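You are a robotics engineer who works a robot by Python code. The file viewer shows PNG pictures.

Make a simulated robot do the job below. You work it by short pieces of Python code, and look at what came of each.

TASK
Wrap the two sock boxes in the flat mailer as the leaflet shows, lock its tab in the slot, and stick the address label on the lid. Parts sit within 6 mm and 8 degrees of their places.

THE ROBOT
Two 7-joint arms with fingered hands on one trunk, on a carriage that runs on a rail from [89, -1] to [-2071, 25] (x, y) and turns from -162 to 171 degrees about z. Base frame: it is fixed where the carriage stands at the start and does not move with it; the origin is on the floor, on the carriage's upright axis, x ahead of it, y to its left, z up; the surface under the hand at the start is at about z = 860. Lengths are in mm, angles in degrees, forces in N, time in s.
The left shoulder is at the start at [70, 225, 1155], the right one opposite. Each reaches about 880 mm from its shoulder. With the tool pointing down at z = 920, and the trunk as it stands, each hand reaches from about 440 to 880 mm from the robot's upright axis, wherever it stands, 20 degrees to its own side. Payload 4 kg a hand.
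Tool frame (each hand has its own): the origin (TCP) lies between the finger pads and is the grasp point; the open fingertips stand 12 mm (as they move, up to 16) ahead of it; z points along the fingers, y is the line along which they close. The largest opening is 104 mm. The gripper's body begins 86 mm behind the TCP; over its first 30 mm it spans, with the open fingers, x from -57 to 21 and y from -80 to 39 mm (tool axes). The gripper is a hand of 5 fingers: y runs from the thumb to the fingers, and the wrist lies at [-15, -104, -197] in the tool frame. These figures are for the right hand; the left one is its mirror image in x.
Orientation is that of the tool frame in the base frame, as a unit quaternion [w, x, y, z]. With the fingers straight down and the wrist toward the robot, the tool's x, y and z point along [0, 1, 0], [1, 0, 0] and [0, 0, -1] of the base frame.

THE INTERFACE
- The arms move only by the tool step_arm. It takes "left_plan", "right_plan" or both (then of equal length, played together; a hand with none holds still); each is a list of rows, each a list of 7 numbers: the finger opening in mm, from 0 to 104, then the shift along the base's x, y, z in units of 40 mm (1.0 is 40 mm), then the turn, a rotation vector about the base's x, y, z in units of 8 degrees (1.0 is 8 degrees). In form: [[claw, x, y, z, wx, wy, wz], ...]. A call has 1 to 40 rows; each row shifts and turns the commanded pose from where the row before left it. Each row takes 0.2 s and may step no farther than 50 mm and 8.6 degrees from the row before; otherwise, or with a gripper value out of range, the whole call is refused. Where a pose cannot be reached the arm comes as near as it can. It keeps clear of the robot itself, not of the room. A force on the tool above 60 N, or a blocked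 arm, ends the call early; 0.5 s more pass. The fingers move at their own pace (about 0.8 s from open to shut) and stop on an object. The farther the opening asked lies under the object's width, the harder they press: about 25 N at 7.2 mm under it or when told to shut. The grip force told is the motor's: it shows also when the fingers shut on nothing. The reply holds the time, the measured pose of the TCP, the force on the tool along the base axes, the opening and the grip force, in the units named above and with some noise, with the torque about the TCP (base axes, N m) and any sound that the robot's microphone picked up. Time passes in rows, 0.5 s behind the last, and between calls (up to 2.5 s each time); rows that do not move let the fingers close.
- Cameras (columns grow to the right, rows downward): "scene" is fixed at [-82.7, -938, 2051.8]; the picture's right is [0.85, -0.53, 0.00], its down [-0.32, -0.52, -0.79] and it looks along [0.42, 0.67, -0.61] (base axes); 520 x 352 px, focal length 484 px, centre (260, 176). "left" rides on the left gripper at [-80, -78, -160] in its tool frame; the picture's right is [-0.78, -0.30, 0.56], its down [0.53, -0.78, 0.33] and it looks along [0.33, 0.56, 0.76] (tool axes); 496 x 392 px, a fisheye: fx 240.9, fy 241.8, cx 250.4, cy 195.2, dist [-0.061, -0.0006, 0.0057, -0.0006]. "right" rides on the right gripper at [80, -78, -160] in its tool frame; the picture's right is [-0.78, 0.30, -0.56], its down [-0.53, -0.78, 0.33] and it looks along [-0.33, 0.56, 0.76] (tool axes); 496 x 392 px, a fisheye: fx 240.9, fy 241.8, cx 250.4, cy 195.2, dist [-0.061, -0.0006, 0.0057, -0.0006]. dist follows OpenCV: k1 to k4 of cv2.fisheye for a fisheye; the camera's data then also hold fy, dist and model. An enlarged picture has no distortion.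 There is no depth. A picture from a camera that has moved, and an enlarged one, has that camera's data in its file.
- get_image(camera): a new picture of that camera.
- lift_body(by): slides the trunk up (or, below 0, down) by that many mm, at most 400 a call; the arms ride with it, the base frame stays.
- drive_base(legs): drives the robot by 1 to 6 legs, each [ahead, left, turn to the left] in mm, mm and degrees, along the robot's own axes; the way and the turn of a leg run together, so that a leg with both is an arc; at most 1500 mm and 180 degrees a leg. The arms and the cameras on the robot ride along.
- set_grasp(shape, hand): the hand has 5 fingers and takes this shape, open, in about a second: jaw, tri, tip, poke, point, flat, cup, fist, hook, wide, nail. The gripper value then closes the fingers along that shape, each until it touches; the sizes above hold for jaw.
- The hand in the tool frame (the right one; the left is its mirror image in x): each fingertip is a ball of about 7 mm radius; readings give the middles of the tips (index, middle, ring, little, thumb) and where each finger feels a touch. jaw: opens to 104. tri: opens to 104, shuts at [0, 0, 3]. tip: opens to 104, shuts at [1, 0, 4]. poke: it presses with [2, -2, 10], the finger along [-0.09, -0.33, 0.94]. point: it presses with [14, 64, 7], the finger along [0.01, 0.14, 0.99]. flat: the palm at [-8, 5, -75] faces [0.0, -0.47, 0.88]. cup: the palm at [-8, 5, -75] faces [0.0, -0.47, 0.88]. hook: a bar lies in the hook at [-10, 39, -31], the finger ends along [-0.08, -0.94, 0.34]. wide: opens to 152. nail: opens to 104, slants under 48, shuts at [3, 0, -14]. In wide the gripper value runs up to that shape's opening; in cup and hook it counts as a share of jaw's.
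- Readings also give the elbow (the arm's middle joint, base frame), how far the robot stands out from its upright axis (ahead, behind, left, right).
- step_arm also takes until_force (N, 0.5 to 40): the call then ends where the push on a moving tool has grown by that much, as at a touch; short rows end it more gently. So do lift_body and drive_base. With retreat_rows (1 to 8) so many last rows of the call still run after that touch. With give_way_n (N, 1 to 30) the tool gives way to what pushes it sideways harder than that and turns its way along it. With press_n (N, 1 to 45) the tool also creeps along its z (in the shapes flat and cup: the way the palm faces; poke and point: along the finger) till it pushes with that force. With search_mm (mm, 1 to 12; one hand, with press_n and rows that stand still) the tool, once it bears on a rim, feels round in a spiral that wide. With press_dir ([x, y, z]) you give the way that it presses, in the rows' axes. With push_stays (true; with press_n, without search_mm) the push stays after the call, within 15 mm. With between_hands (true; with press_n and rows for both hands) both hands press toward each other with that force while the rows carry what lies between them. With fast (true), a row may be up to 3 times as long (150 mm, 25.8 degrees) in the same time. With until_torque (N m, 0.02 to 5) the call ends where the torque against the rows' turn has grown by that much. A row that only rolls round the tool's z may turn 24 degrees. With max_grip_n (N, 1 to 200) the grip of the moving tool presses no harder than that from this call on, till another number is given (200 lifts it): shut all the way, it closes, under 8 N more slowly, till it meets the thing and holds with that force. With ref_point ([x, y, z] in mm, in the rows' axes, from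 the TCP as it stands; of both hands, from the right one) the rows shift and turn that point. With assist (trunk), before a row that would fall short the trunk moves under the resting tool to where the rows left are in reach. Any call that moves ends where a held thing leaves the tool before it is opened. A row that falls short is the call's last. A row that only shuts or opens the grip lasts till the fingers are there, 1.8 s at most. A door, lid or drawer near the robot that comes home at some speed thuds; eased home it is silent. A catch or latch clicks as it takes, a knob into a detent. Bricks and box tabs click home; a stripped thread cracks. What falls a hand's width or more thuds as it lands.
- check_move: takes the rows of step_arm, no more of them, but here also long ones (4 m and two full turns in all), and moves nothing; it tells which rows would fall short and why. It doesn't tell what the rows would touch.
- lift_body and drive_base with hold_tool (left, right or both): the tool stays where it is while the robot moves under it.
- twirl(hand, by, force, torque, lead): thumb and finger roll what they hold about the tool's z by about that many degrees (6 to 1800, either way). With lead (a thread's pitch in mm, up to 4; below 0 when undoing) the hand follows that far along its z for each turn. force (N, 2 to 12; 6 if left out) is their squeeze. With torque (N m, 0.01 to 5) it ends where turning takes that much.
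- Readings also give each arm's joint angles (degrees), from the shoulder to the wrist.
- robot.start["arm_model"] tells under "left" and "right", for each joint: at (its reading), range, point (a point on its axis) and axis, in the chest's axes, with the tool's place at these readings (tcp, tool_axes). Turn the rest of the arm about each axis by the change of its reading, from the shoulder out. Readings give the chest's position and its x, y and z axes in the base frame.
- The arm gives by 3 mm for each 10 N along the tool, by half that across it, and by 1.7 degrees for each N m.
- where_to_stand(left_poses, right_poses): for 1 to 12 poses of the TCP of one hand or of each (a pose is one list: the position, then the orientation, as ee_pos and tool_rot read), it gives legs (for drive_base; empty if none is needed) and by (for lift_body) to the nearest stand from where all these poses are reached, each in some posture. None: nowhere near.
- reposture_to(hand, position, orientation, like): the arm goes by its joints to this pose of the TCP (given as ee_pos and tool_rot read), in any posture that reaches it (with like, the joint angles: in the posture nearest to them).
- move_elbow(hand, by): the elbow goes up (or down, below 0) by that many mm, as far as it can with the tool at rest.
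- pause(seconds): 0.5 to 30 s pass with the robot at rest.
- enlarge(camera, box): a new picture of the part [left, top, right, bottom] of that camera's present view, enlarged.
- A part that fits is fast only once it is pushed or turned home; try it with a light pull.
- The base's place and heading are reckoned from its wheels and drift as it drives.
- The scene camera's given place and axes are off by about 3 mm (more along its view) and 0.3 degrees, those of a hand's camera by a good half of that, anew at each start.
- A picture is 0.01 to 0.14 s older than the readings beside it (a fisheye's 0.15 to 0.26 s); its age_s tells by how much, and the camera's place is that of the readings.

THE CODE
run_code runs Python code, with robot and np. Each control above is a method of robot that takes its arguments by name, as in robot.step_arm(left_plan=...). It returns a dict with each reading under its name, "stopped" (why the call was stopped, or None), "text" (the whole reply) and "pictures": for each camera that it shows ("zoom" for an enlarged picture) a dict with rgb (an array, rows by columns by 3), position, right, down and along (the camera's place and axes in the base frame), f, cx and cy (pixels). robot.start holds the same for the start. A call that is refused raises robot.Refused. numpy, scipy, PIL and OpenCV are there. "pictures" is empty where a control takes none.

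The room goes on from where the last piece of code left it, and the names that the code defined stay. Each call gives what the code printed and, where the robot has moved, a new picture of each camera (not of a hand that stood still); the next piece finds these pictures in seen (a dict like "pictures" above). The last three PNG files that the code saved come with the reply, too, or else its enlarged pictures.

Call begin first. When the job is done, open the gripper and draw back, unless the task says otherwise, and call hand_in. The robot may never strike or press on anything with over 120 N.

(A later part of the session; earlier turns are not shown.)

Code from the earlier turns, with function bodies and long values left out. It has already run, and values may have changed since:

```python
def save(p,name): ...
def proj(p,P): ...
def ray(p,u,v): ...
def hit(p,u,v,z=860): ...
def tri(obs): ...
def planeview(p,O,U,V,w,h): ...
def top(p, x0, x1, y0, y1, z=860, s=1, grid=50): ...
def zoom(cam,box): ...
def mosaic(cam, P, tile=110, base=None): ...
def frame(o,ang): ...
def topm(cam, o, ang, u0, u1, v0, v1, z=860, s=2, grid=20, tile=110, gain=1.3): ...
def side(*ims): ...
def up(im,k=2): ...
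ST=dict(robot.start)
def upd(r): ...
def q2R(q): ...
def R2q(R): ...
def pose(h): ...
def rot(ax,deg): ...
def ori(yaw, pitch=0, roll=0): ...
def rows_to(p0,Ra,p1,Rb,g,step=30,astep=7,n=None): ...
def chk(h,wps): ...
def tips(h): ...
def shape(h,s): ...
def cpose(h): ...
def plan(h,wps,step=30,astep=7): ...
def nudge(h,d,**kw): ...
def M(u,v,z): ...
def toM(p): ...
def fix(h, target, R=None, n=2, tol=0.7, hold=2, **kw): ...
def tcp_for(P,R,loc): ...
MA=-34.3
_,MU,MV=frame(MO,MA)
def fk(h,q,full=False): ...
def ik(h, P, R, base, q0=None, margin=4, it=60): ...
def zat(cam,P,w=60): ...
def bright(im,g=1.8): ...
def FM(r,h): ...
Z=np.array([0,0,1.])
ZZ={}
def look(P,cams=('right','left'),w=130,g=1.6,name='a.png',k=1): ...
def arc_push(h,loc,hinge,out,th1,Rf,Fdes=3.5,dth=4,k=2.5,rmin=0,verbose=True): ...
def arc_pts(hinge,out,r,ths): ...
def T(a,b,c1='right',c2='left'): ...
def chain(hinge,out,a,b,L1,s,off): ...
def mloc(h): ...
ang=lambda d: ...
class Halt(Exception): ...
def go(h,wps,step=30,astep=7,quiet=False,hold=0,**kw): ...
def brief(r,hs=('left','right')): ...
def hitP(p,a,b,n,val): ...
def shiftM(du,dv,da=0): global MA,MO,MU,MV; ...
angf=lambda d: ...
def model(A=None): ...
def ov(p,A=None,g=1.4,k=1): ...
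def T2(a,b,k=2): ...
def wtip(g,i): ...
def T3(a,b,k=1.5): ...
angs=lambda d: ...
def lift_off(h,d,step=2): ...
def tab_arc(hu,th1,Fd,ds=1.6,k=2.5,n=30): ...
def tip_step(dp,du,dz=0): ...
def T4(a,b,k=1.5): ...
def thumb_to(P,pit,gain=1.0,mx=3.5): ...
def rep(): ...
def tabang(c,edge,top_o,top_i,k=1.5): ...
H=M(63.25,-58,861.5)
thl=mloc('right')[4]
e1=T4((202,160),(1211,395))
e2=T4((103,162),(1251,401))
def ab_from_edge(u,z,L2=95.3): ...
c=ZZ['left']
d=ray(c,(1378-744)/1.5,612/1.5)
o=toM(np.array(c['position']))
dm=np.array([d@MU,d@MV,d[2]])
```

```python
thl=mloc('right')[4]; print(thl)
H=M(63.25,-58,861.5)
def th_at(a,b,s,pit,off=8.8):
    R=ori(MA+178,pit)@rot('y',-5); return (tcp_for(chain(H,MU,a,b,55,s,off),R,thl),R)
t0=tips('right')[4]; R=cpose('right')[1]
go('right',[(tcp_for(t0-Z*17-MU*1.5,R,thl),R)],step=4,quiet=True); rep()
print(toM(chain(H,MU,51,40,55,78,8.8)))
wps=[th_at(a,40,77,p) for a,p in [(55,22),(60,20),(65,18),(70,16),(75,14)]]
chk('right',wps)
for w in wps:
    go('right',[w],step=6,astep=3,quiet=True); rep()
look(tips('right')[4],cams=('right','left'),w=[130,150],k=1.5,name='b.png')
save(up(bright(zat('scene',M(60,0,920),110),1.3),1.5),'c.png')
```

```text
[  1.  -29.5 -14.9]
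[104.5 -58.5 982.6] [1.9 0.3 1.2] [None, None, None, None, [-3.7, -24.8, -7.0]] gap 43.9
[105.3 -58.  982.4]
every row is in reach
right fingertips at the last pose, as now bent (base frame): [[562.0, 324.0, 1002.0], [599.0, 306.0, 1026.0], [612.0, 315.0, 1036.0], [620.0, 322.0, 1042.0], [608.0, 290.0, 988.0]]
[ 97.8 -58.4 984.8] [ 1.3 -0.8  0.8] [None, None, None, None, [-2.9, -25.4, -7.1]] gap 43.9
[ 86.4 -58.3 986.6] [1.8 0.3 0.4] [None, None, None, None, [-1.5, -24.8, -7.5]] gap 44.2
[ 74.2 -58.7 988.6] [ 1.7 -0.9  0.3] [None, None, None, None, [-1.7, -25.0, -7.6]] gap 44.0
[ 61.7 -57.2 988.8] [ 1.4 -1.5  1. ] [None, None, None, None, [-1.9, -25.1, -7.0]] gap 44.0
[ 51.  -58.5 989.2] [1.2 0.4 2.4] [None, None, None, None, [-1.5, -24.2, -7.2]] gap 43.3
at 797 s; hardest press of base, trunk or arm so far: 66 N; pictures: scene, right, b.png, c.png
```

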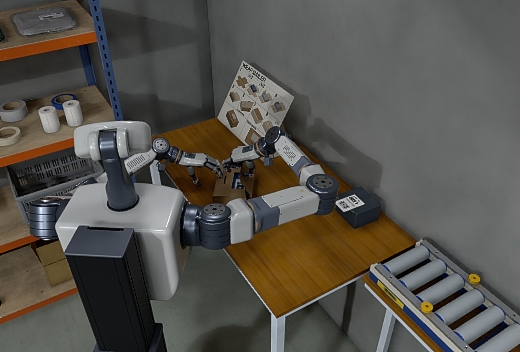

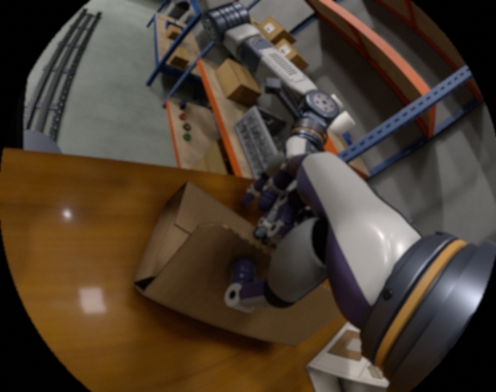

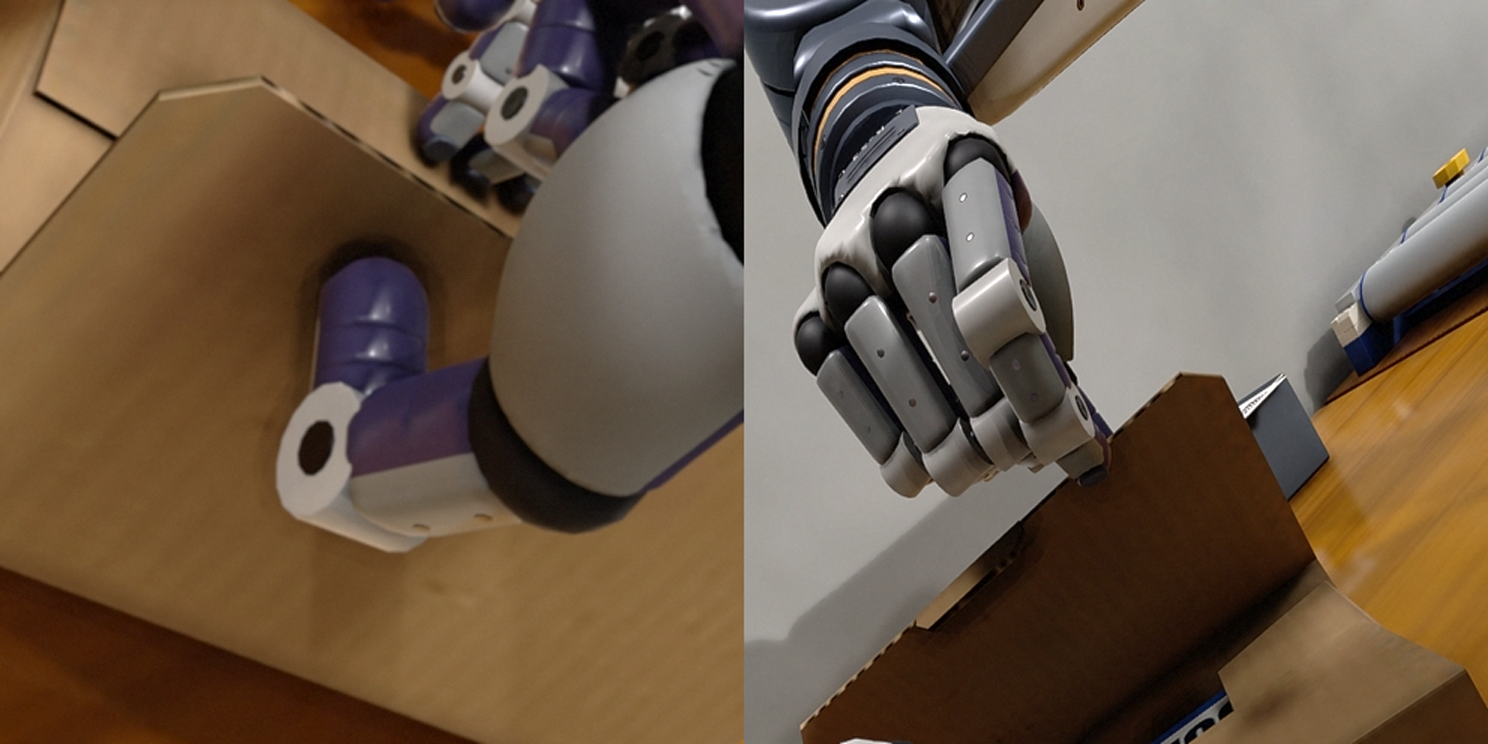

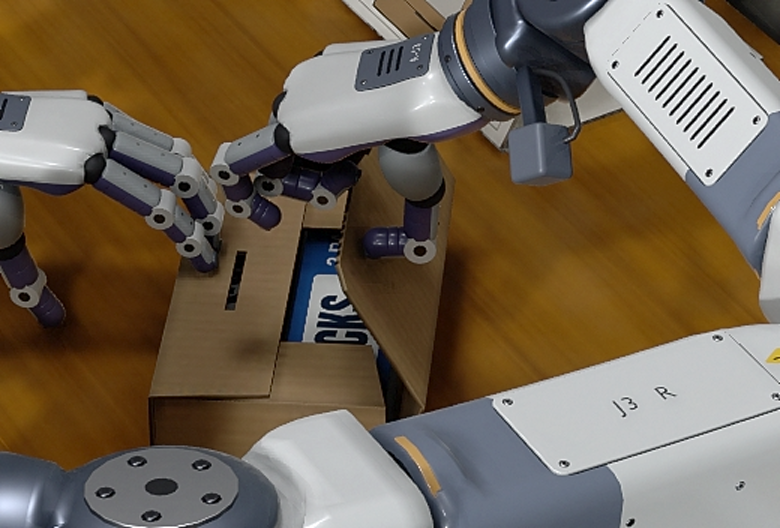

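```python
wps=[th_at(a,b,77,p) for a,b,p in [(80,40,12),(85,40,10),(90,40,8),(91,45,6)]]
chk('right',wps)
for w in wps:
    go('right',[w],step=5,astep=3,quiet=True); t,F=rep()
    if abs(F[0])>8: print('guard'); break
look(M(30,-60,960),cams=('right','left'),w=[220,170],k=1.5,name='b.png')
save(up(bright(zat('scene',M(40,-20,920),90),1.3),1.5),'c.png')
```

```text
every row is in reach
right fingertips at the last pose, as now bent (base frame): [[528.0, 348.0, 982.0], [562.0, 332.0, 1012.0], [574.0, 342.0, 1022.0], [582.0, 349.0, 1029.0], [575.0, 313.0, 977.0]]
[ 43.3 -59.3 986.7] [1.6 0.7 1.1] [None, None, None, None, [-2.7, -24.6, -7.6]] gap 44.3
[ 30.1 -58.7 984.3] [ 1.7 -0.   0.7] [None, None, None, None, [-1.2, -25.4, -6.5]] gap 44.0
[ 19.6 -57.3 980.4] [ 1.  -0.2  1. ] [None, None, None, None, [-2.9, -25.5, -7.3]] gap 44.3
[ 11.8 -57.9 977.4] [1.  0.5 1.1] [None, None, None, None, [-2.5, -24.0, -6.9]] gap 43.5
at 802 s; hardest press of base, trunk or arm so far: 66 N; pictures: scene, right, b.png, c.png
```

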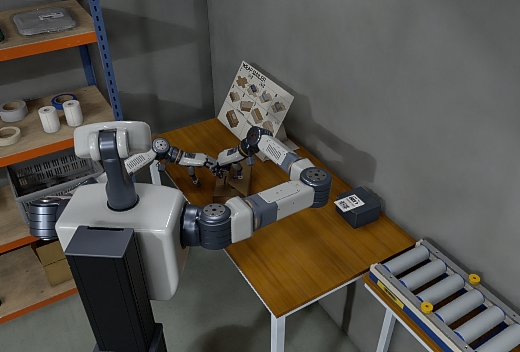

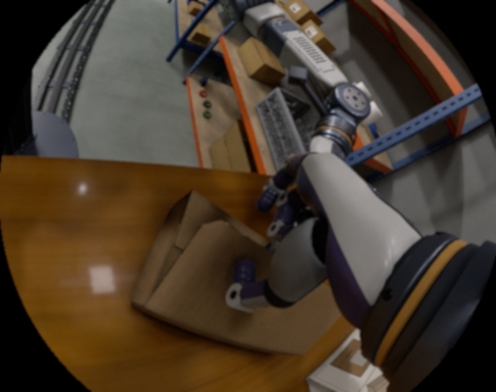

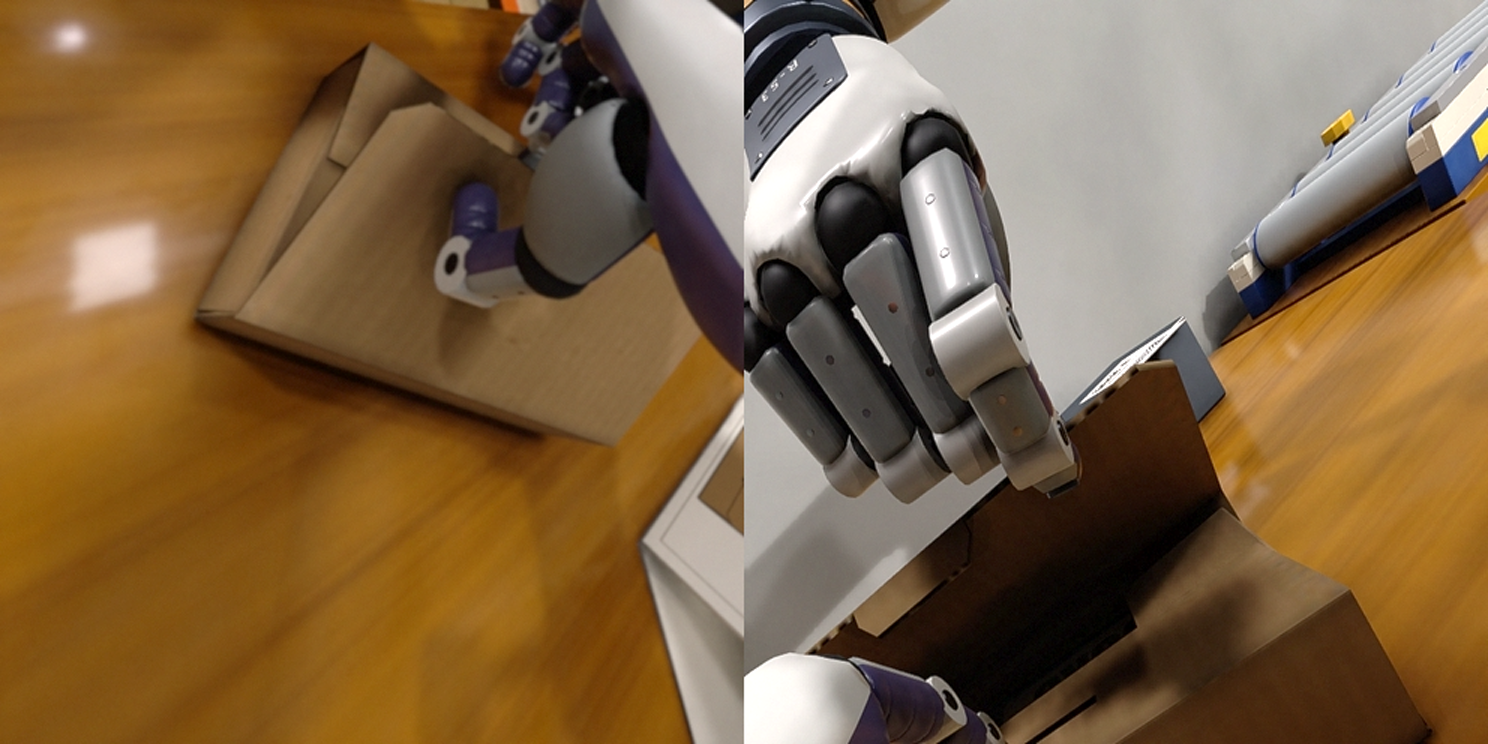

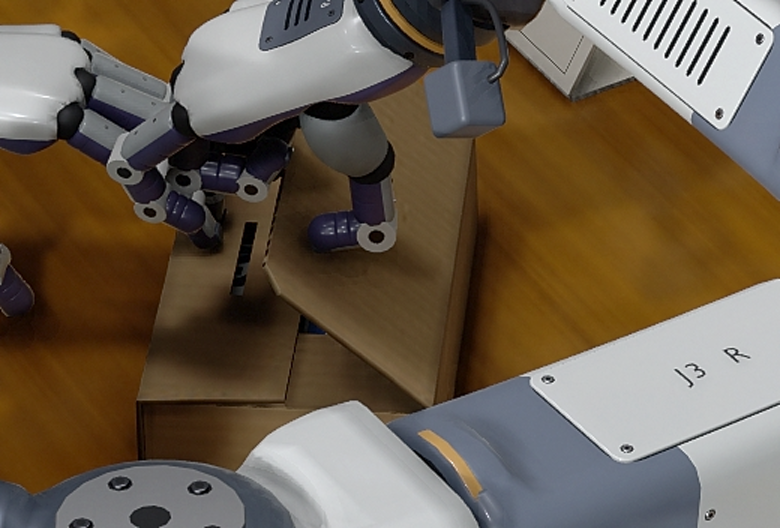

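```python
e1=T4((433,103),(1137,363)); e2=T4((392,112),(1177,362)); e3=T4((238,315),(1222,492)); e4=T4((371,43),(1351,592)); print(e1,e2,e3,e4,sep='\n')
c=ZZ['right']
print(toM(np.array(c['position'])))
for n,px,z in [('crease near',(238,317),917.5),('crease far',(614,446),917.5),('bottom near',(197,319),860),('bottom mid',(530,434),860)]:
    print(n,toM(hit(c,px[0]/1.5,px[1]/1.5,z)).round(1))
print(ab_from_edge(e1[0][0],e1[0][2]))
```

```text
(array([-13. , -91.4, 983.1]), array([0.5, 0.5]))
(array([  -6.5, -101.3,  975.2]), array([0.6, 0.6]))
(array([  56.4, -102.3,  915.8]), array([0.4, 0.4]))
(array([-69. , -99.7, 913.9]), array([0.2, 0.2]))
[  70.5 -155.4 1110.8]
crease near [  57.2 -102.1  917.5]
crease far [ 61.3 101.8 917.5]
bottom near [  58.1 -101.4  860. ]
bottom mid [ 64.7  99.4 860. ]
(np.float64(99.23901635594295), np.float64(35.81863582784616))
at 802 s; hardest press of base, trunk or arm so far: 66 N; pictures: none, as the robot has not moved
```

```python
look(M(-30,-20,915),cams=('left','scene'),w=[130,70],k=1.5,name='b.png')
for c in ('left','scene'):
    print(c,[np.round(np.array(proj(ZZ[c],M(u,v,915)))*1.5).tolist() for u,v in [(-34.4,-26.4),(-29.8,-26.4),(-64.8,-101)]])
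brief(upd(robot.pause(seconds=0.5))); print(toM(tips('left')).round(1))
```

```text
left [[381.0, 385.0], [378.0, 374.0], [836.0, 171.0]]
scene [[379.0, 276.0], [393.0, 276.0], [264.0, 411.0]]
t 802.0 stopped: None
  left M [-96.4  15.  901.8] F(uvz) [-1.4  0.  20. ] gap 82.1 gf 0.0 q [ 59.  10. -55.  59. 104. -59. -66.] elb [  86.  450. 1013.]
  right M [-18.2 -55.7 965.3] F(uvz) [0.8 0.2 1.4] gap 43.7 gf 0.0 q [ 83.  54. -85.  93. 120. -61. -61.] elb [ 647.  -65. 1152.]
  | left_touch: [-, [11.0, 50.0, 12.4], -, -, -]
  | right_touch: [-, -, -, -, [-1.9, -24.1, -6.4]]
[[ -50.2    7.9  920.4]
 [ -50.6   25.7  921.5]
 [ -51.2   41.6  924.8]
 [ -57.6   57.4  938.1]
 [-140.2   15.8  877. ]]
at 802 s; hardest press of base, trunk or arm so far: 66 N; pictures: scene, b.png
```

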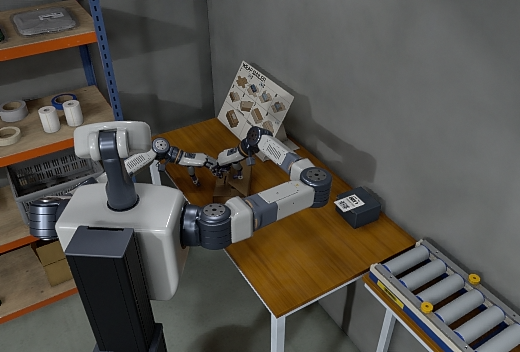

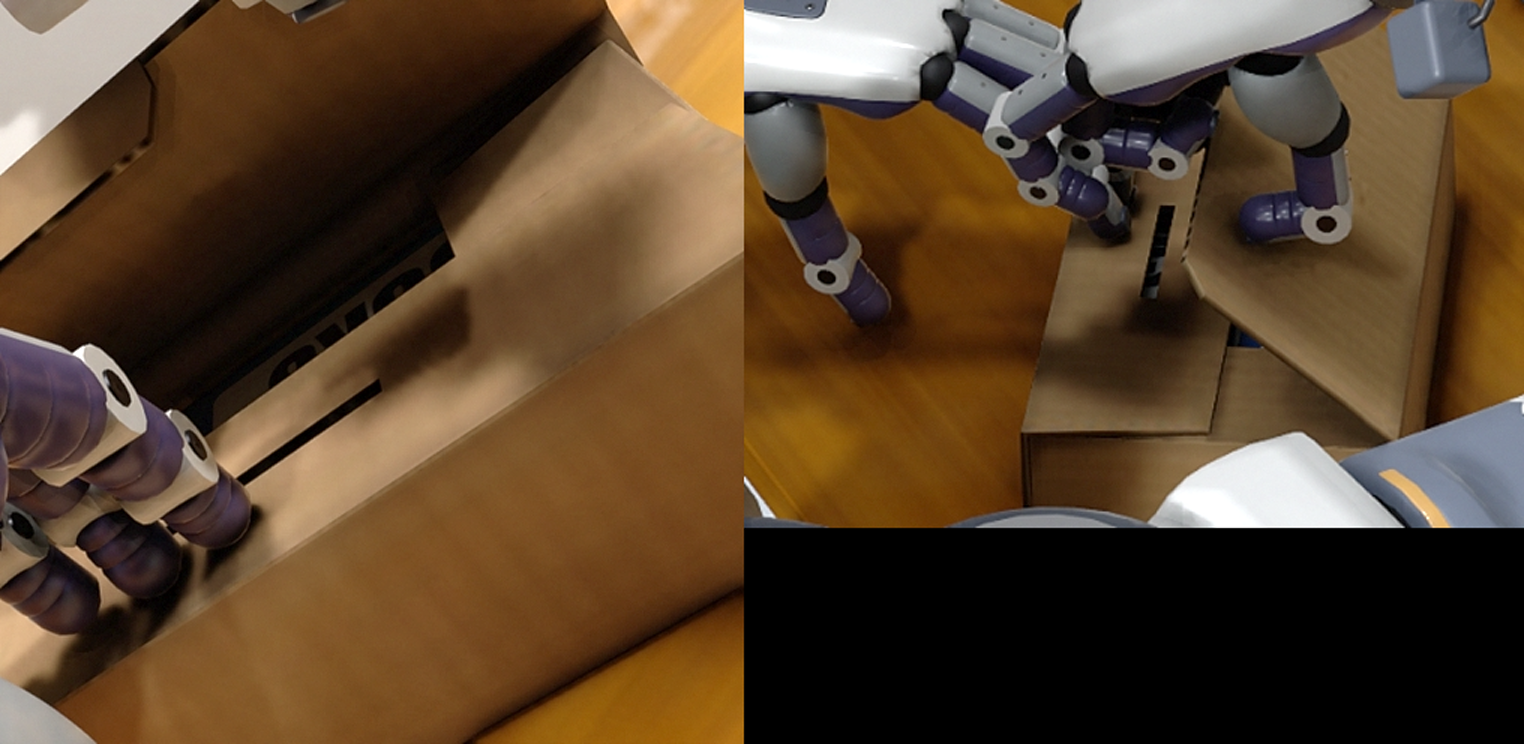

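```python
H=M(62.5,-58,861.5)
def th2(a,b,s,yaw,pit,roll=0,off=8.8):
    R=ori(MA+yaw,pit)@rot('y',roll); return (tcp_for(chain(H,MU,a,b,55,s,off),R,thl),R)
wps=[th2(90,51,77,172,14,-5),th2(90,57,76,163,21,-4),th2(90,60,76,150,22,-3),th2(90,60,76,130,21,-2),th2(90,60,76,110,15,0),th2(90,60,76,92,6,0)]
chk('right',wps)
for w in wps:
    go('right',[w],step=6,astep=4,quiet=True); t,F=rep()
    if np.linalg.norm(F)>7: print('guard'); break
print(toM(tips('right')).round(1))
look(M(-25,-10,930),cams=('right','left'),w=[170,130],k=1.5,name='b.png')
```

```text
every row is in reach
right fingertips at the last pose, as now bent (base frame): [[597.0, 369.0, 968.0], [586.0, 333.0, 997.0], [597.0, 321.0, 1006.0], [606.0, 313.0, 1011.0], [566.0, 320.0, 963.0]]
[  7.6 -60.8 972. ] [ 1.9 -0.8  1.3] [None, None, None, None, [-0.2, -24.8, -6.3]] gap 44.3
[  3.  -59.1 965.3] [ 0.4 -0.9  0.9] [None, None, None, None, [7.3, -25.1, -7.9]] gap 44.2
[  0.9 -59.5 962.2] [2.5 0.1 1.5] [None, None, None, None, [6.5, -26.3, -8.4]] gap 44.6
[  0.4 -58.1 962.4] [0.1 0.1 1.3] [None, None, None, None, [6.6, -25.9, -8.4]] gap 43.9
[  0.4 -59.3 962.4] [ 0.  -0.2  1.9] [None, None, None, None, [7.2, -26.0, -8.6]] gap 44.6
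[  0.8 -59.3 963.5] [ 0.3 -0.9  1.5] [None, None, None, None, [6.9, -25.1, -7.8]] gap 44.2
[[  -1.1   -0.7  969.3]
 [  10.   -36.3  998.2]
 [  25.4  -40.2 1006.3]
 [  36.8  -41.2 1013.1]
 [   0.8  -59.3  963.5]]
at 810 s; hardest press of base, trunk or arm so far: 66 N; pictures: scene, right, b.png
```

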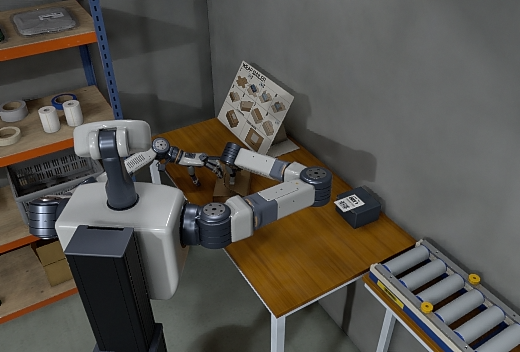

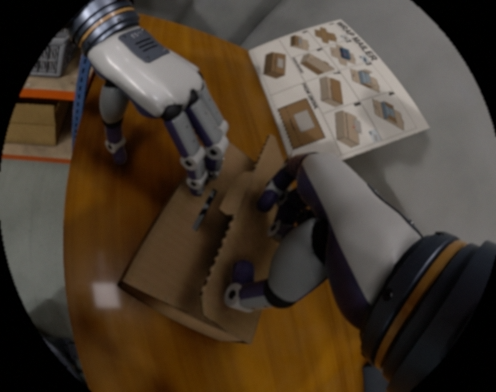

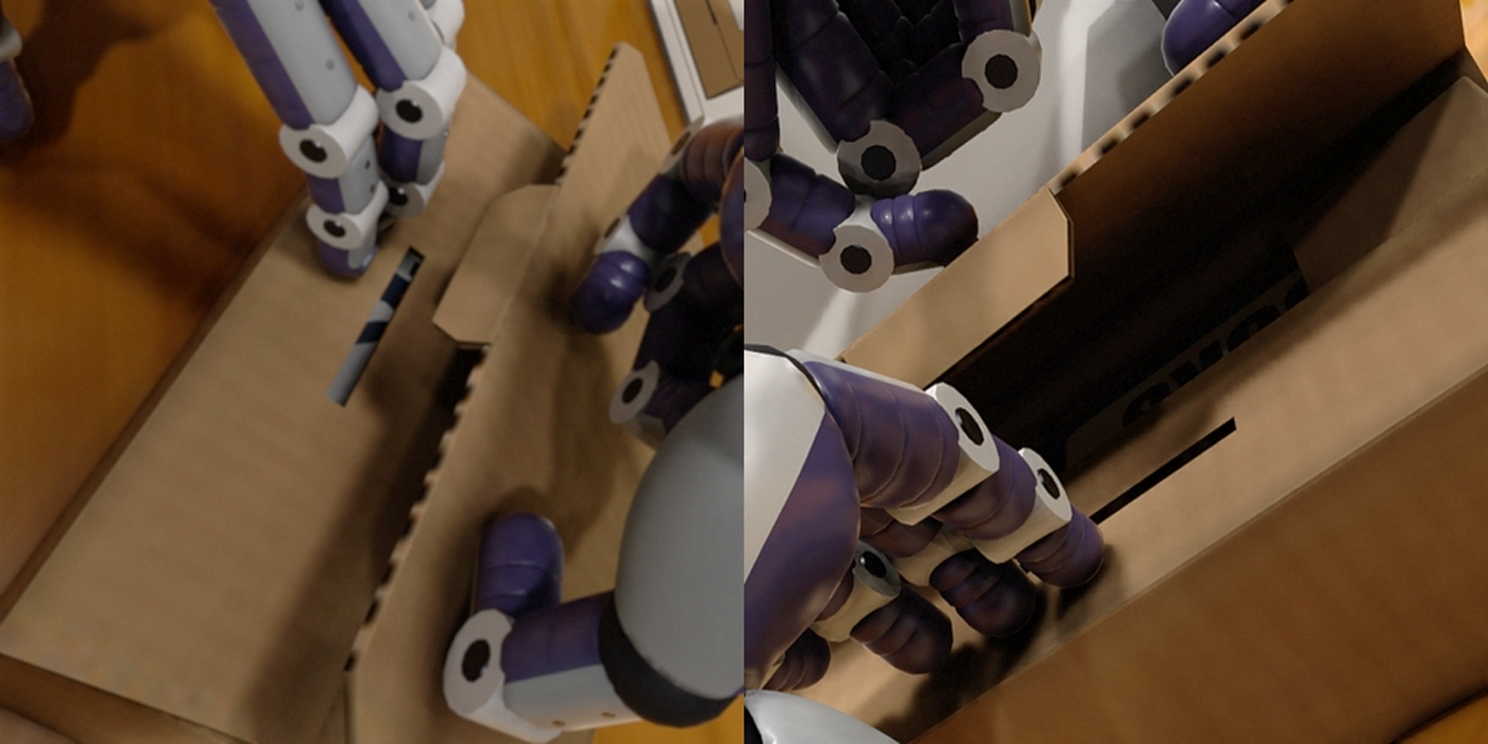

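```python
for n,a,b in [('tip',(434,321),(1068,275)),('chamf',(455,342),(1068,221)),('root',(489,344),(1046,188)),('slotF',(328,398),(1237,430)),('slotR',(344,406),(1234,417))]:
    X,e=T4(a,b); print(n,X.round(1),e)
c=ZZ['right']
for n,px,z in [('slot far F',(411,247),913.5),('slot far R',(425,256),913.5),('slot near F',(328,398),913.5)]:
    print(n,toM(hit(c,px[0]/1.5,px[1]/1.5,z)).round(1))
```

```text
tip [-30.  -18.8 954.8] [0.7 0.7]
chamf [-25.9 -24.2 960.9] [0.4 0.4]
root [-21.1 -24.1 966.6] [0.4 0.4]
slotF [-33.3 -25.  913.4] [0.6 0.6]
slotR [-29.1 -25.1 914.1] [0.8 0.8]
slot far F [-32.2  28.2 913.5]
slot far R [-27.5  28.4 913.5]
slot near F [-33.2 -24.3 913.5]
at 810 s; hardest press of base, trunk or arm so far: 66 N; pictures: none, as the robot has not moved
```

```python
for a,b in [(88,66),(86,72),(84,77),(83.5,80)]:
    go('right',[th2(a,b,76,91,4,0)],step=3,astep=3,quiet=True); t,F=rep()
    if np.linalg.norm(F)>7: print('guard'); break
go('right',[(None,None)],hold=1,quiet=True)
look(M(-28,-8,922),cams=('right','left'),w=[100,90],k=1.5,name='b.png')
```

```text
[ -0.5 -58.7 959.5] [1.3 0.  2.5] [None, None, None, None, [6.9, -24.7, -8.3]] gap 44.2
[ -1.5 -58.9 954.1] [0.8 0.6 2.1] [None, None, None, None, [6.8, -25.7, -7.9]] gap 44.2
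[ -2.3 -58.9 950.3] [0.5 0.2 2.1] [None, None, None, None, [8.2, -25.0, -8.6]] gap 43.6
[ -1.9 -59.1 945.9] [ 0.5 -0.   2.1] [None, None, None, None, [8.0, -25.0, -8.3]] gap 44.1
at 814 s; hardest press of base, trunk or arm so far: 66 N; pictures: scene, right, b.png
```

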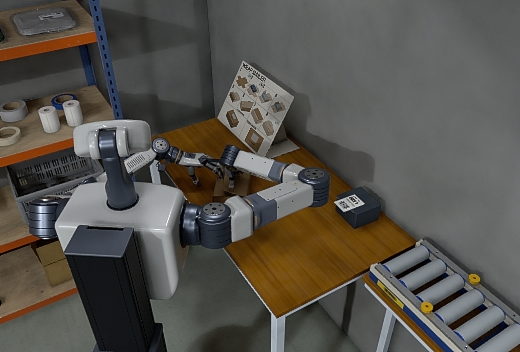

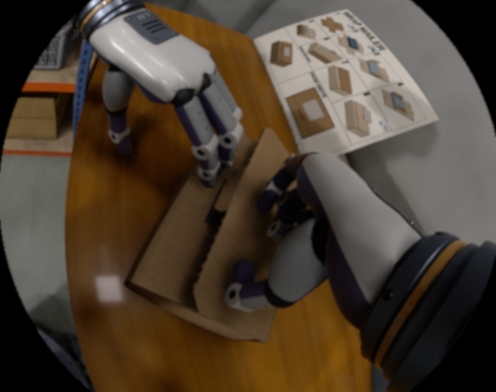

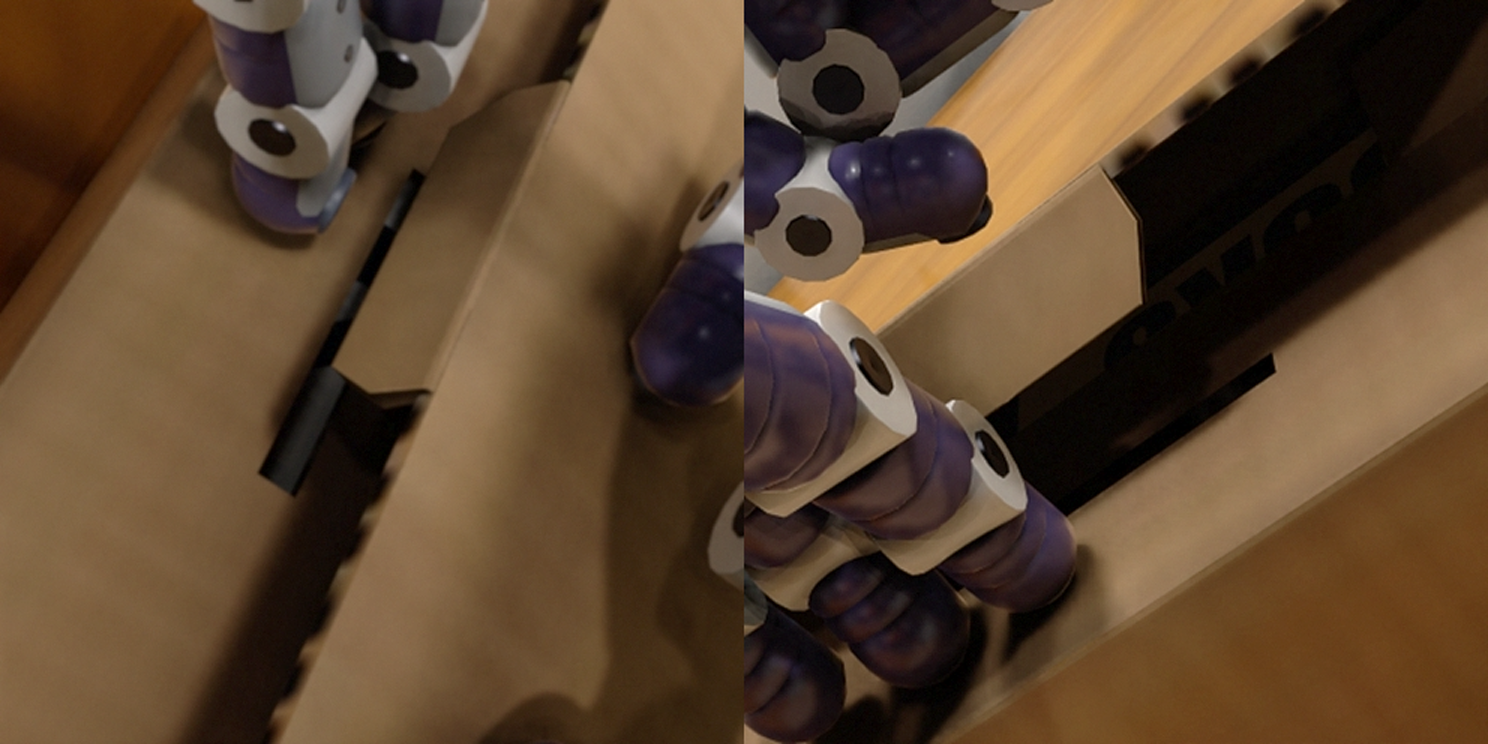

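```python
for n,a,b in [('tip',(333,364),(1141,305)),('chamf',(368,392),(1137,222)),('root',(430,388),(1101,166)),('slotF',(259,472),(1277,371)),('slotR',(294,496),(1272,353))]:
    X,e=T4(a,b); print(n,X.round(1),e)
```

```text
tip [-37.1 -19.2 932.1] [0.1 0.1]
chamf [-34.3 -24.5 939.4] [0.1 0.1]
root [-30.4 -24.5 946.2] [0.3 0.3]
slotF [-34.8 -25.9 914.3] [0.2 0.2]
slotR [-29.6 -26.  914.2] [0.1 0.1]
at 814 s; hardest press of base, trunk or arm so far: 66 N; pictures: none, as the robot has not moved
```

```python
for i in range(3):
    nudge('right',-Z*3.2+MU*0.3,step=2,quiet=True); t,F=rep()
    if np.linalg.norm(F)>5: print('guard'); break
go('right',[(None,None)],hold=1,quiet=True)
look(M(-34,-8,920),cams=('right','left'),w=[85,80],k=1.5,name='b.png')
```

```text
[ -2.6 -60.9 943.2] [-0.4  1.1  2.4] [None, None, None, None, [6.9, -25.7, -7.9]] gap 44.9
[ -1.5 -60.  942.4] [-0.9 -0.5  2.5] [None, None, None, None, [6.0, -27.9, -7.8]] gap 44.3
[ -2.4 -58.4 938.5] [-0.2 -0.1  3. ] [None, None, None, None, [2.5, -30.5, -7.8]] gap 44.4
at 817 s; hardest press of base, trunk or arm so far: 66 N; pictures: scene, right, b.png
```

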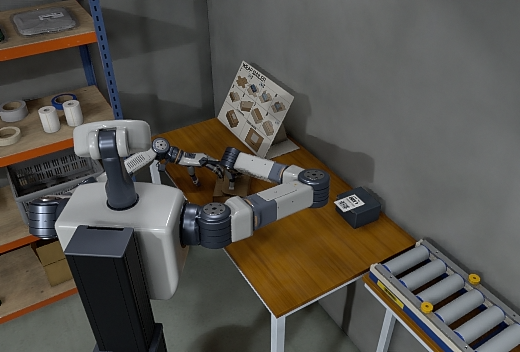

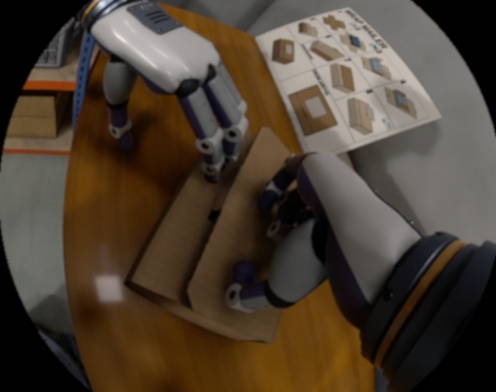

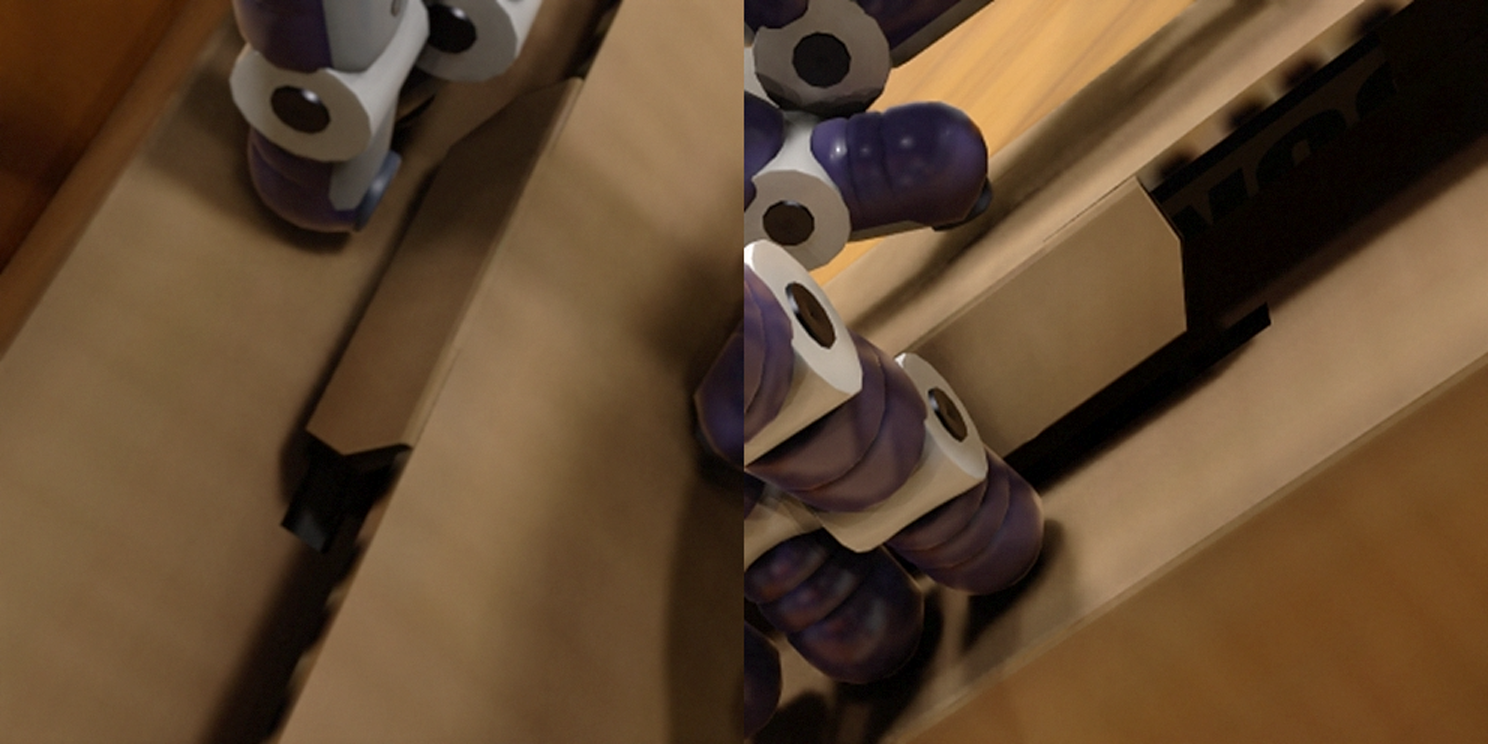

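```python
for n,a,b in [('tip',(306,430),(1187,329)),('chamf',(343,455),(1180,236)),('root',(408,444),(1137,177)),('slotF',(281,525),(1271,323)),('slotR',(320,553),(1266,303))]:
    X,e=T4(a,b); print(n,X.round(1),e)
c=ZZ['right']
for z in (917,920,923,926): print(z,toM(hit(c,400/1.5,160/1.5,z)).round(1),toM(hit(c,360/1.5,230/1.5,z)).round(1))
```

```text
tip [-38.9 -19.5 921.6] [0.1 0.1]
chamf [-36.8 -24.7 929.5] [0.1 0.1]
root [-33.8 -24.5 936.3] [0. 0.]
slotF [-35.3 -25.9 915. ] [0. 0.]
slotR [-30.6 -26.1 915. ] [0.2 0.2]
917 [-41.3  18.5 917. ] [-41.8   7.5 917. ]
920 [-42.   15.9 920. ] [-42.5   5.1 920. ]
923 [-42.7  13.4 923. ] [-43.2   2.8 923. ]
926 [-43.4  10.8 926. ] [-43.9   0.4 926. ]
at 817 s; hardest press of base, trunk or arm so far: 66 N; pictures: none, as the robot has not moved
```

```python
nudge('right',-Z*2.6,step=2,quiet=True); t,F=rep()
def lrep():
    F=np.array(ST['left_wrist_force'])@np.array([MU,MV,[0,0,1]]).T
    print('L',toM(tips('left'))[:2].round(1).tolist(),F.round(1),ST.get('left_touch'))
lrep()
for i in range(2):
    nudge('left',MU*3,step=1.5,quiet=True,hold=1,press_n=16,press_dir=[0,0,-1],push_stays=True); lrep()
t,F=rep()
look(M(-34,-8,920),cams=('right','left'),w=[85,80],k=1.5,name='b.png')
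```

```text
[ -2.  -58.3 935.9] [0.5 0.6 2.8] [None, None, None, None, [1.5, -30.2, -7.9]] gap 44.2
L [[-49.6, 7.9, 920.5], [-51.4, 25.9, 920.9]] [ 0.6  0.3 19.7] [None, [11.3, 50.1, 11.9], None, None, None]
L [[-47.4, 7.8, 922.9], [-50.1, 26.4, 923.7]] [-1.5  0.7 18.3] [None, [12.1, 47.3, 10.8], None, None, None]
L [[-45.3, 8.4, 922.9], [-49.2, 26.2, 921.4]] [-3.9  0.2 18.2] [None, [12.5, 46.2, 12.3], None, None, None]
[ -2.2 -58.4 934.9] [2.4 1.1 1.4] [None, None, None, None, [2.7, -31.1, -7.2]] gap 44.4
at 820 s; hardest press of base, trunk or arm so far: 66 N; pictures: scene, right, left, b.png
```

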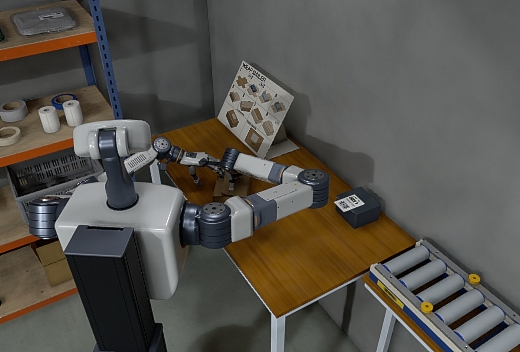

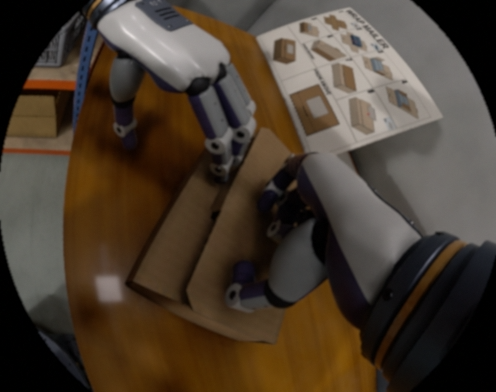

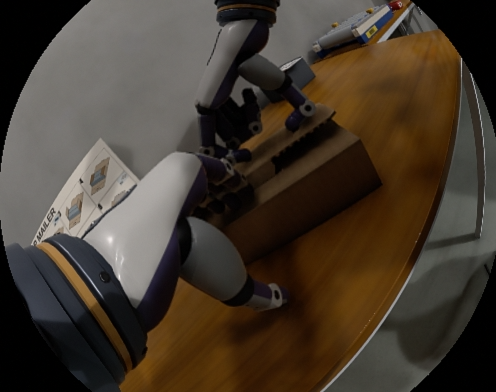

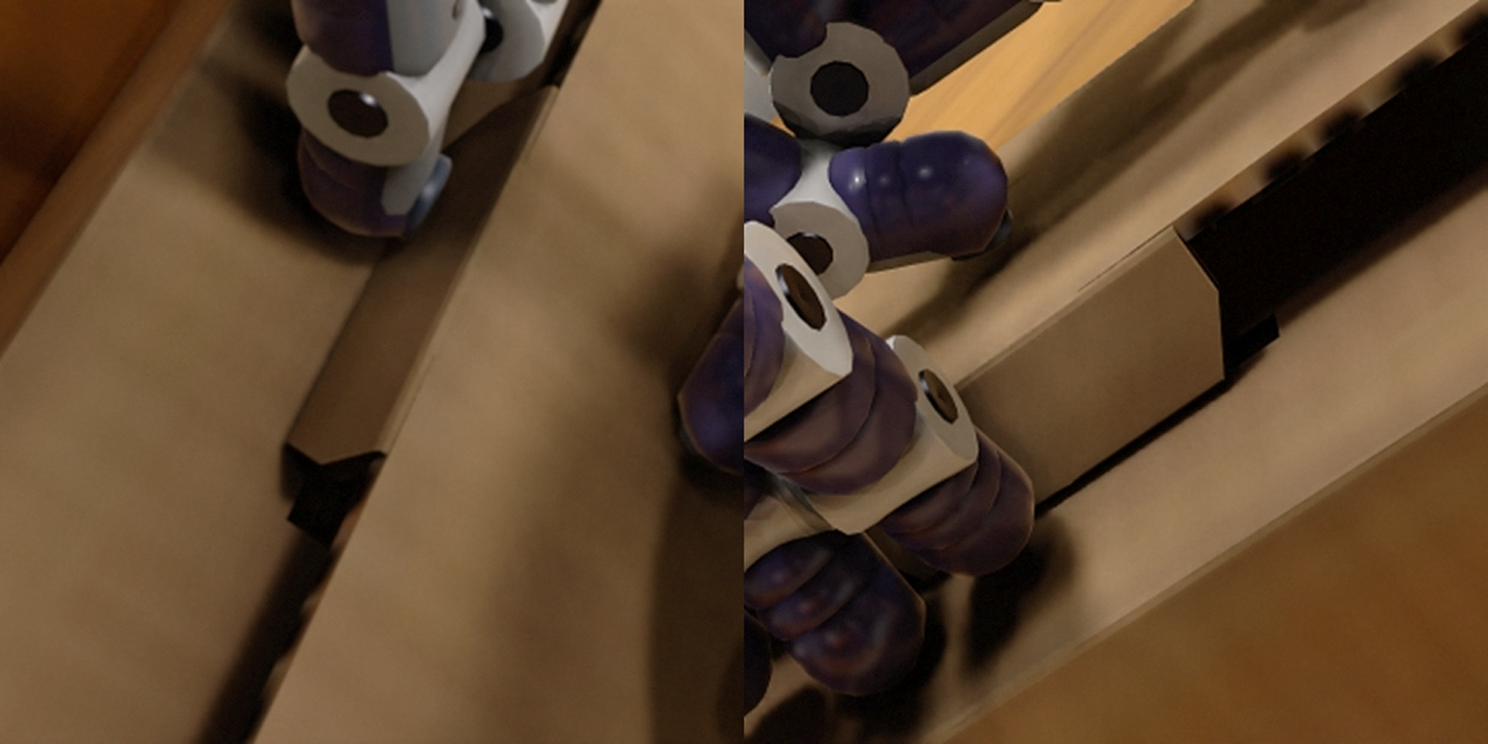

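```python
for n,a,b in [('tip',(286,442),(1224,378)),('chamf',(320,464),(1217,290)),('root',(386,452),(1173,225)),('slotF',(287,518),(1280,336))]:
    X,e=T4(a,b); print(n,X.round(1),e)
nudge('left',MU*3,step=1.5,quiet=True,hold=1,press_n=16,press_dir=[0,0,-1],push_stays=True); lrep()
t,F=rep()
look(M(-34,-8,920),cams=('right','left'),w=[85,80],k=1.5,name='b.png')
```

```text
tip [-38.6 -18.9 915. ] [0.2 0.2]
chamf [-36.8 -23.8 922.7] [0.3 0.3]
root [-33.9 -23.8 930.2] [0.4 0.4]
slotF [-35.  -25.2 913.6] [0.4 0.4]
L [[-44.0, 9.4, 922.2], [-45.7, 26.0, 922.3]] [-6.4  0.8 13.4] [[-10.8, 54.1, 10.9], [11.7, 47.7, 11.4], None, None, None]
[ -2.6 -58.2 934.8] [ 0.1 -0.5  2. ] [None, None, None, None, [1.9, -31.4, -6.5]] gap 44.3
at 821 s; hardest press of base, trunk or arm so far: 66 N; pictures: scene, b.png
```

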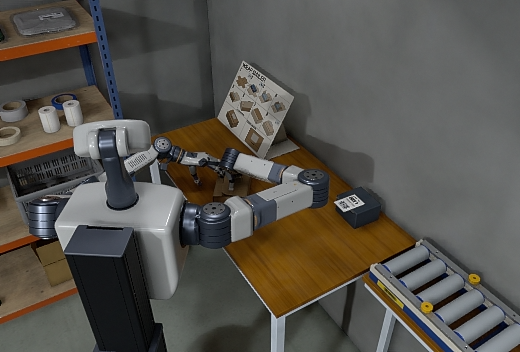

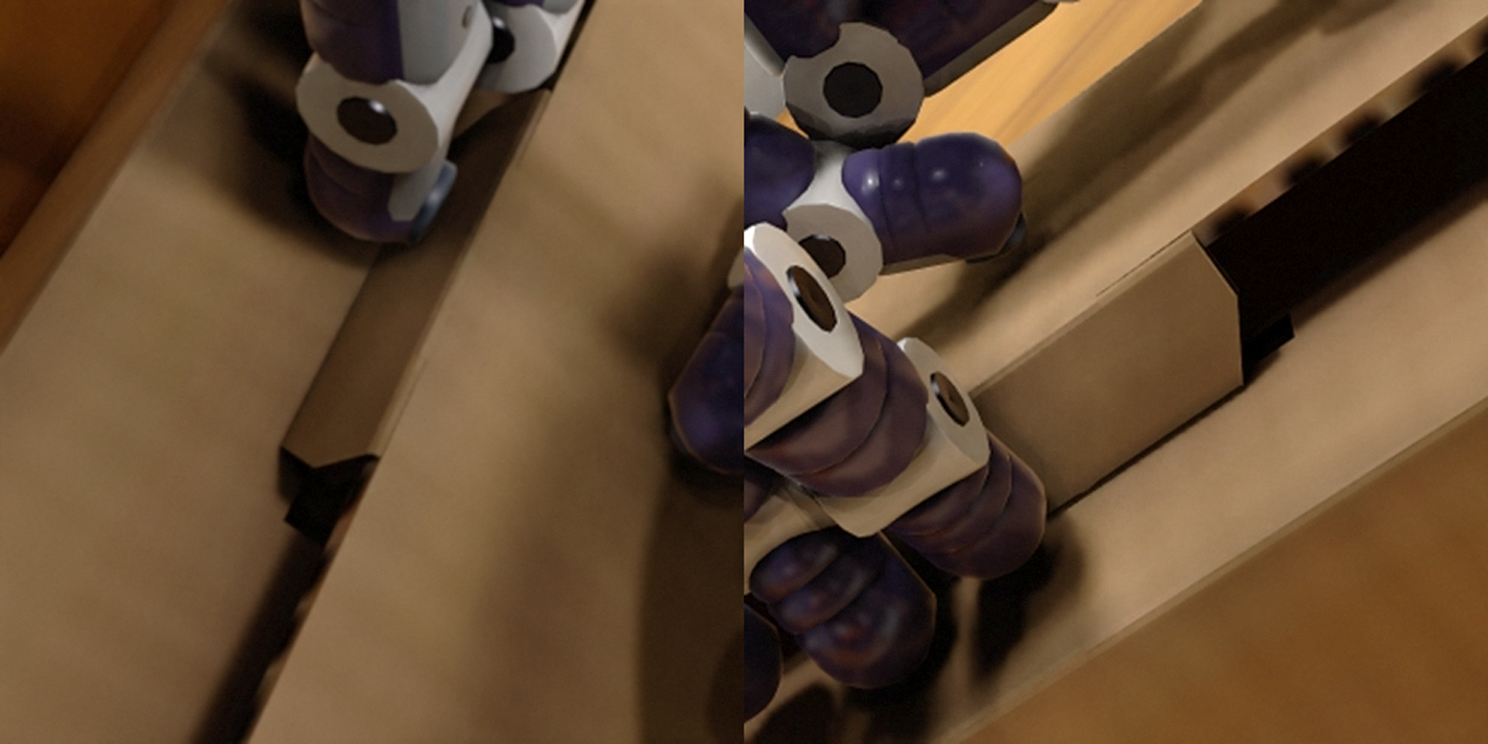

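```python
nudge('left',MU*3,step=1.5,quiet=True,hold=1,press_n=15,press_dir=[0,0,-1],push_stays=True); lrep()
t,F=rep()
look(M(-34,-8,920),cams=('right','left'),w=[85,80],k=1.5,name='b.png')
```

```text
L [[-43.0, 9.4, 921.4], [-43.2, 26.0, 921.3]] [-7.7 -1.1 15.1] [[-8.6, 50.4, 9.9], [12.3, 50.8, 10.9], None, None, None]
[ -2.7 -58.3 935. ] [-0.4 -0.6  1.2] [None, None, None, None, [2.1, -29.7, -6.3]] gap 43.7
at 822 s; hardest press of base, trunk or arm so far: 66 N; pictures: scene, b.png
```

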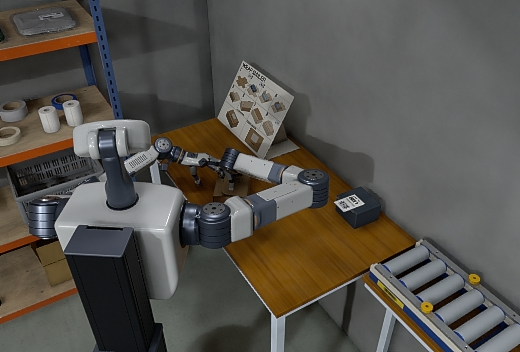

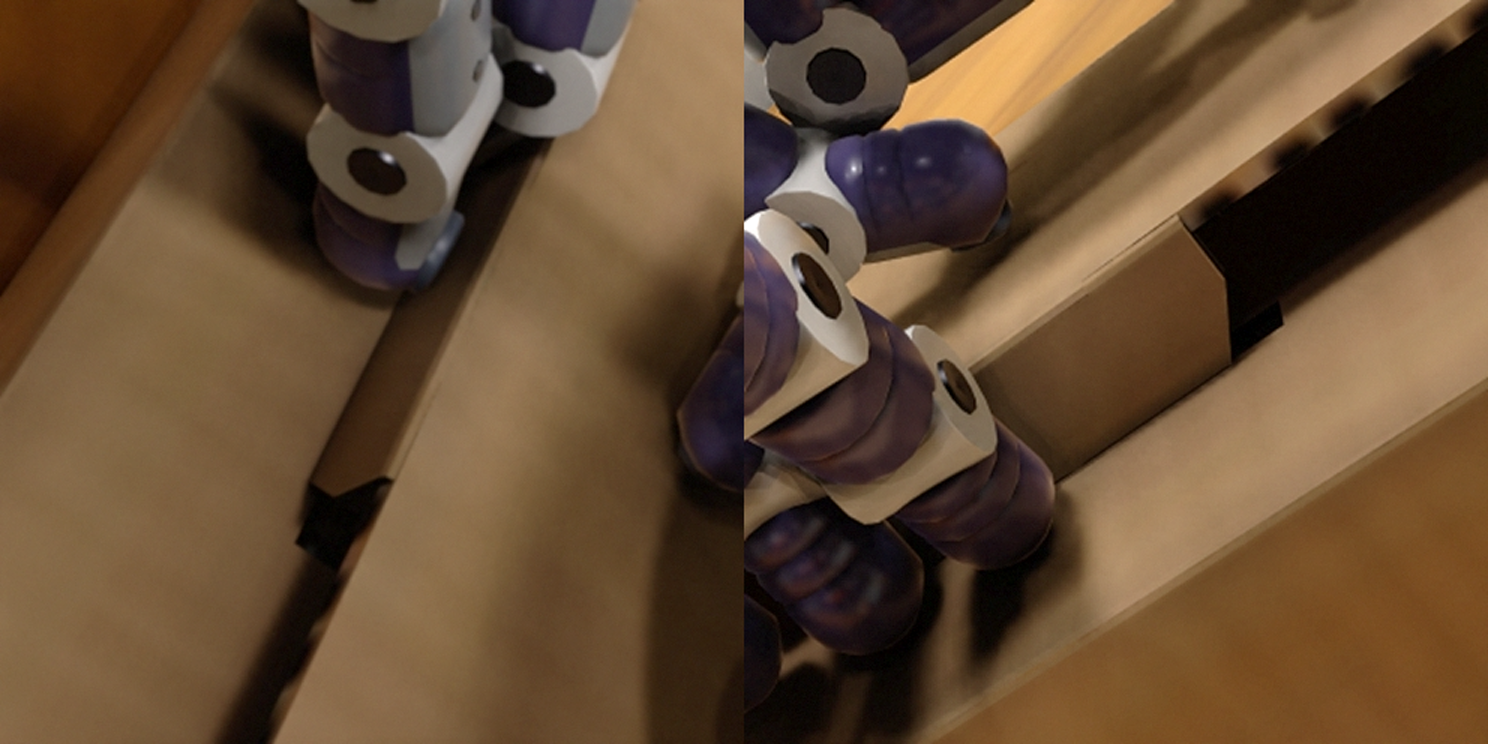

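```python
for n,a,b in [('tip',(309,482),(1232,364)),('chamf',(333,497),(1224,278)),('root',(391,477),(1178,215)),('slotF',(296,541),(1283,322))]:
    X,e=T4(a,b); print(n,X.round(1),e)
nudge('left',MU*2.2,step=1.5,quiet=True,hold=1,press_n=15,press_dir=[0,0,-1],push_stays=True); lrep()
t,F=rep()
look(M(-34,-8,920),cams=('right','left'),w=[85,80],k=1.5,name='b.png')
```

```text
tip [-34.5 -19.2 913.6] [0.1 0.1]
chamf [-34.1 -24.2 921.8] [0.2 0.2]
root [-32.3 -24.2 929.7] [0.1 0.1]
slotF [-33.2 -25.7 913.7] [0. 0.]
L [[-39.8, 10.5, 921.6], [-39.6, 26.8, 923.7]] [-6.8 -0.8 14. ] [[-7.0, 47.8, 8.6], [12.5, 51.4, 10.5], None, None, None]
[ -2.3 -57.9 934.8] [0.7 0.9 2. ] [None, None, None, None, [2.3, -30.0, -7.5]] gap 43.9
at 823 s; hardest press of base, trunk or arm so far: 66 N; pictures: scene, left, b.png
```

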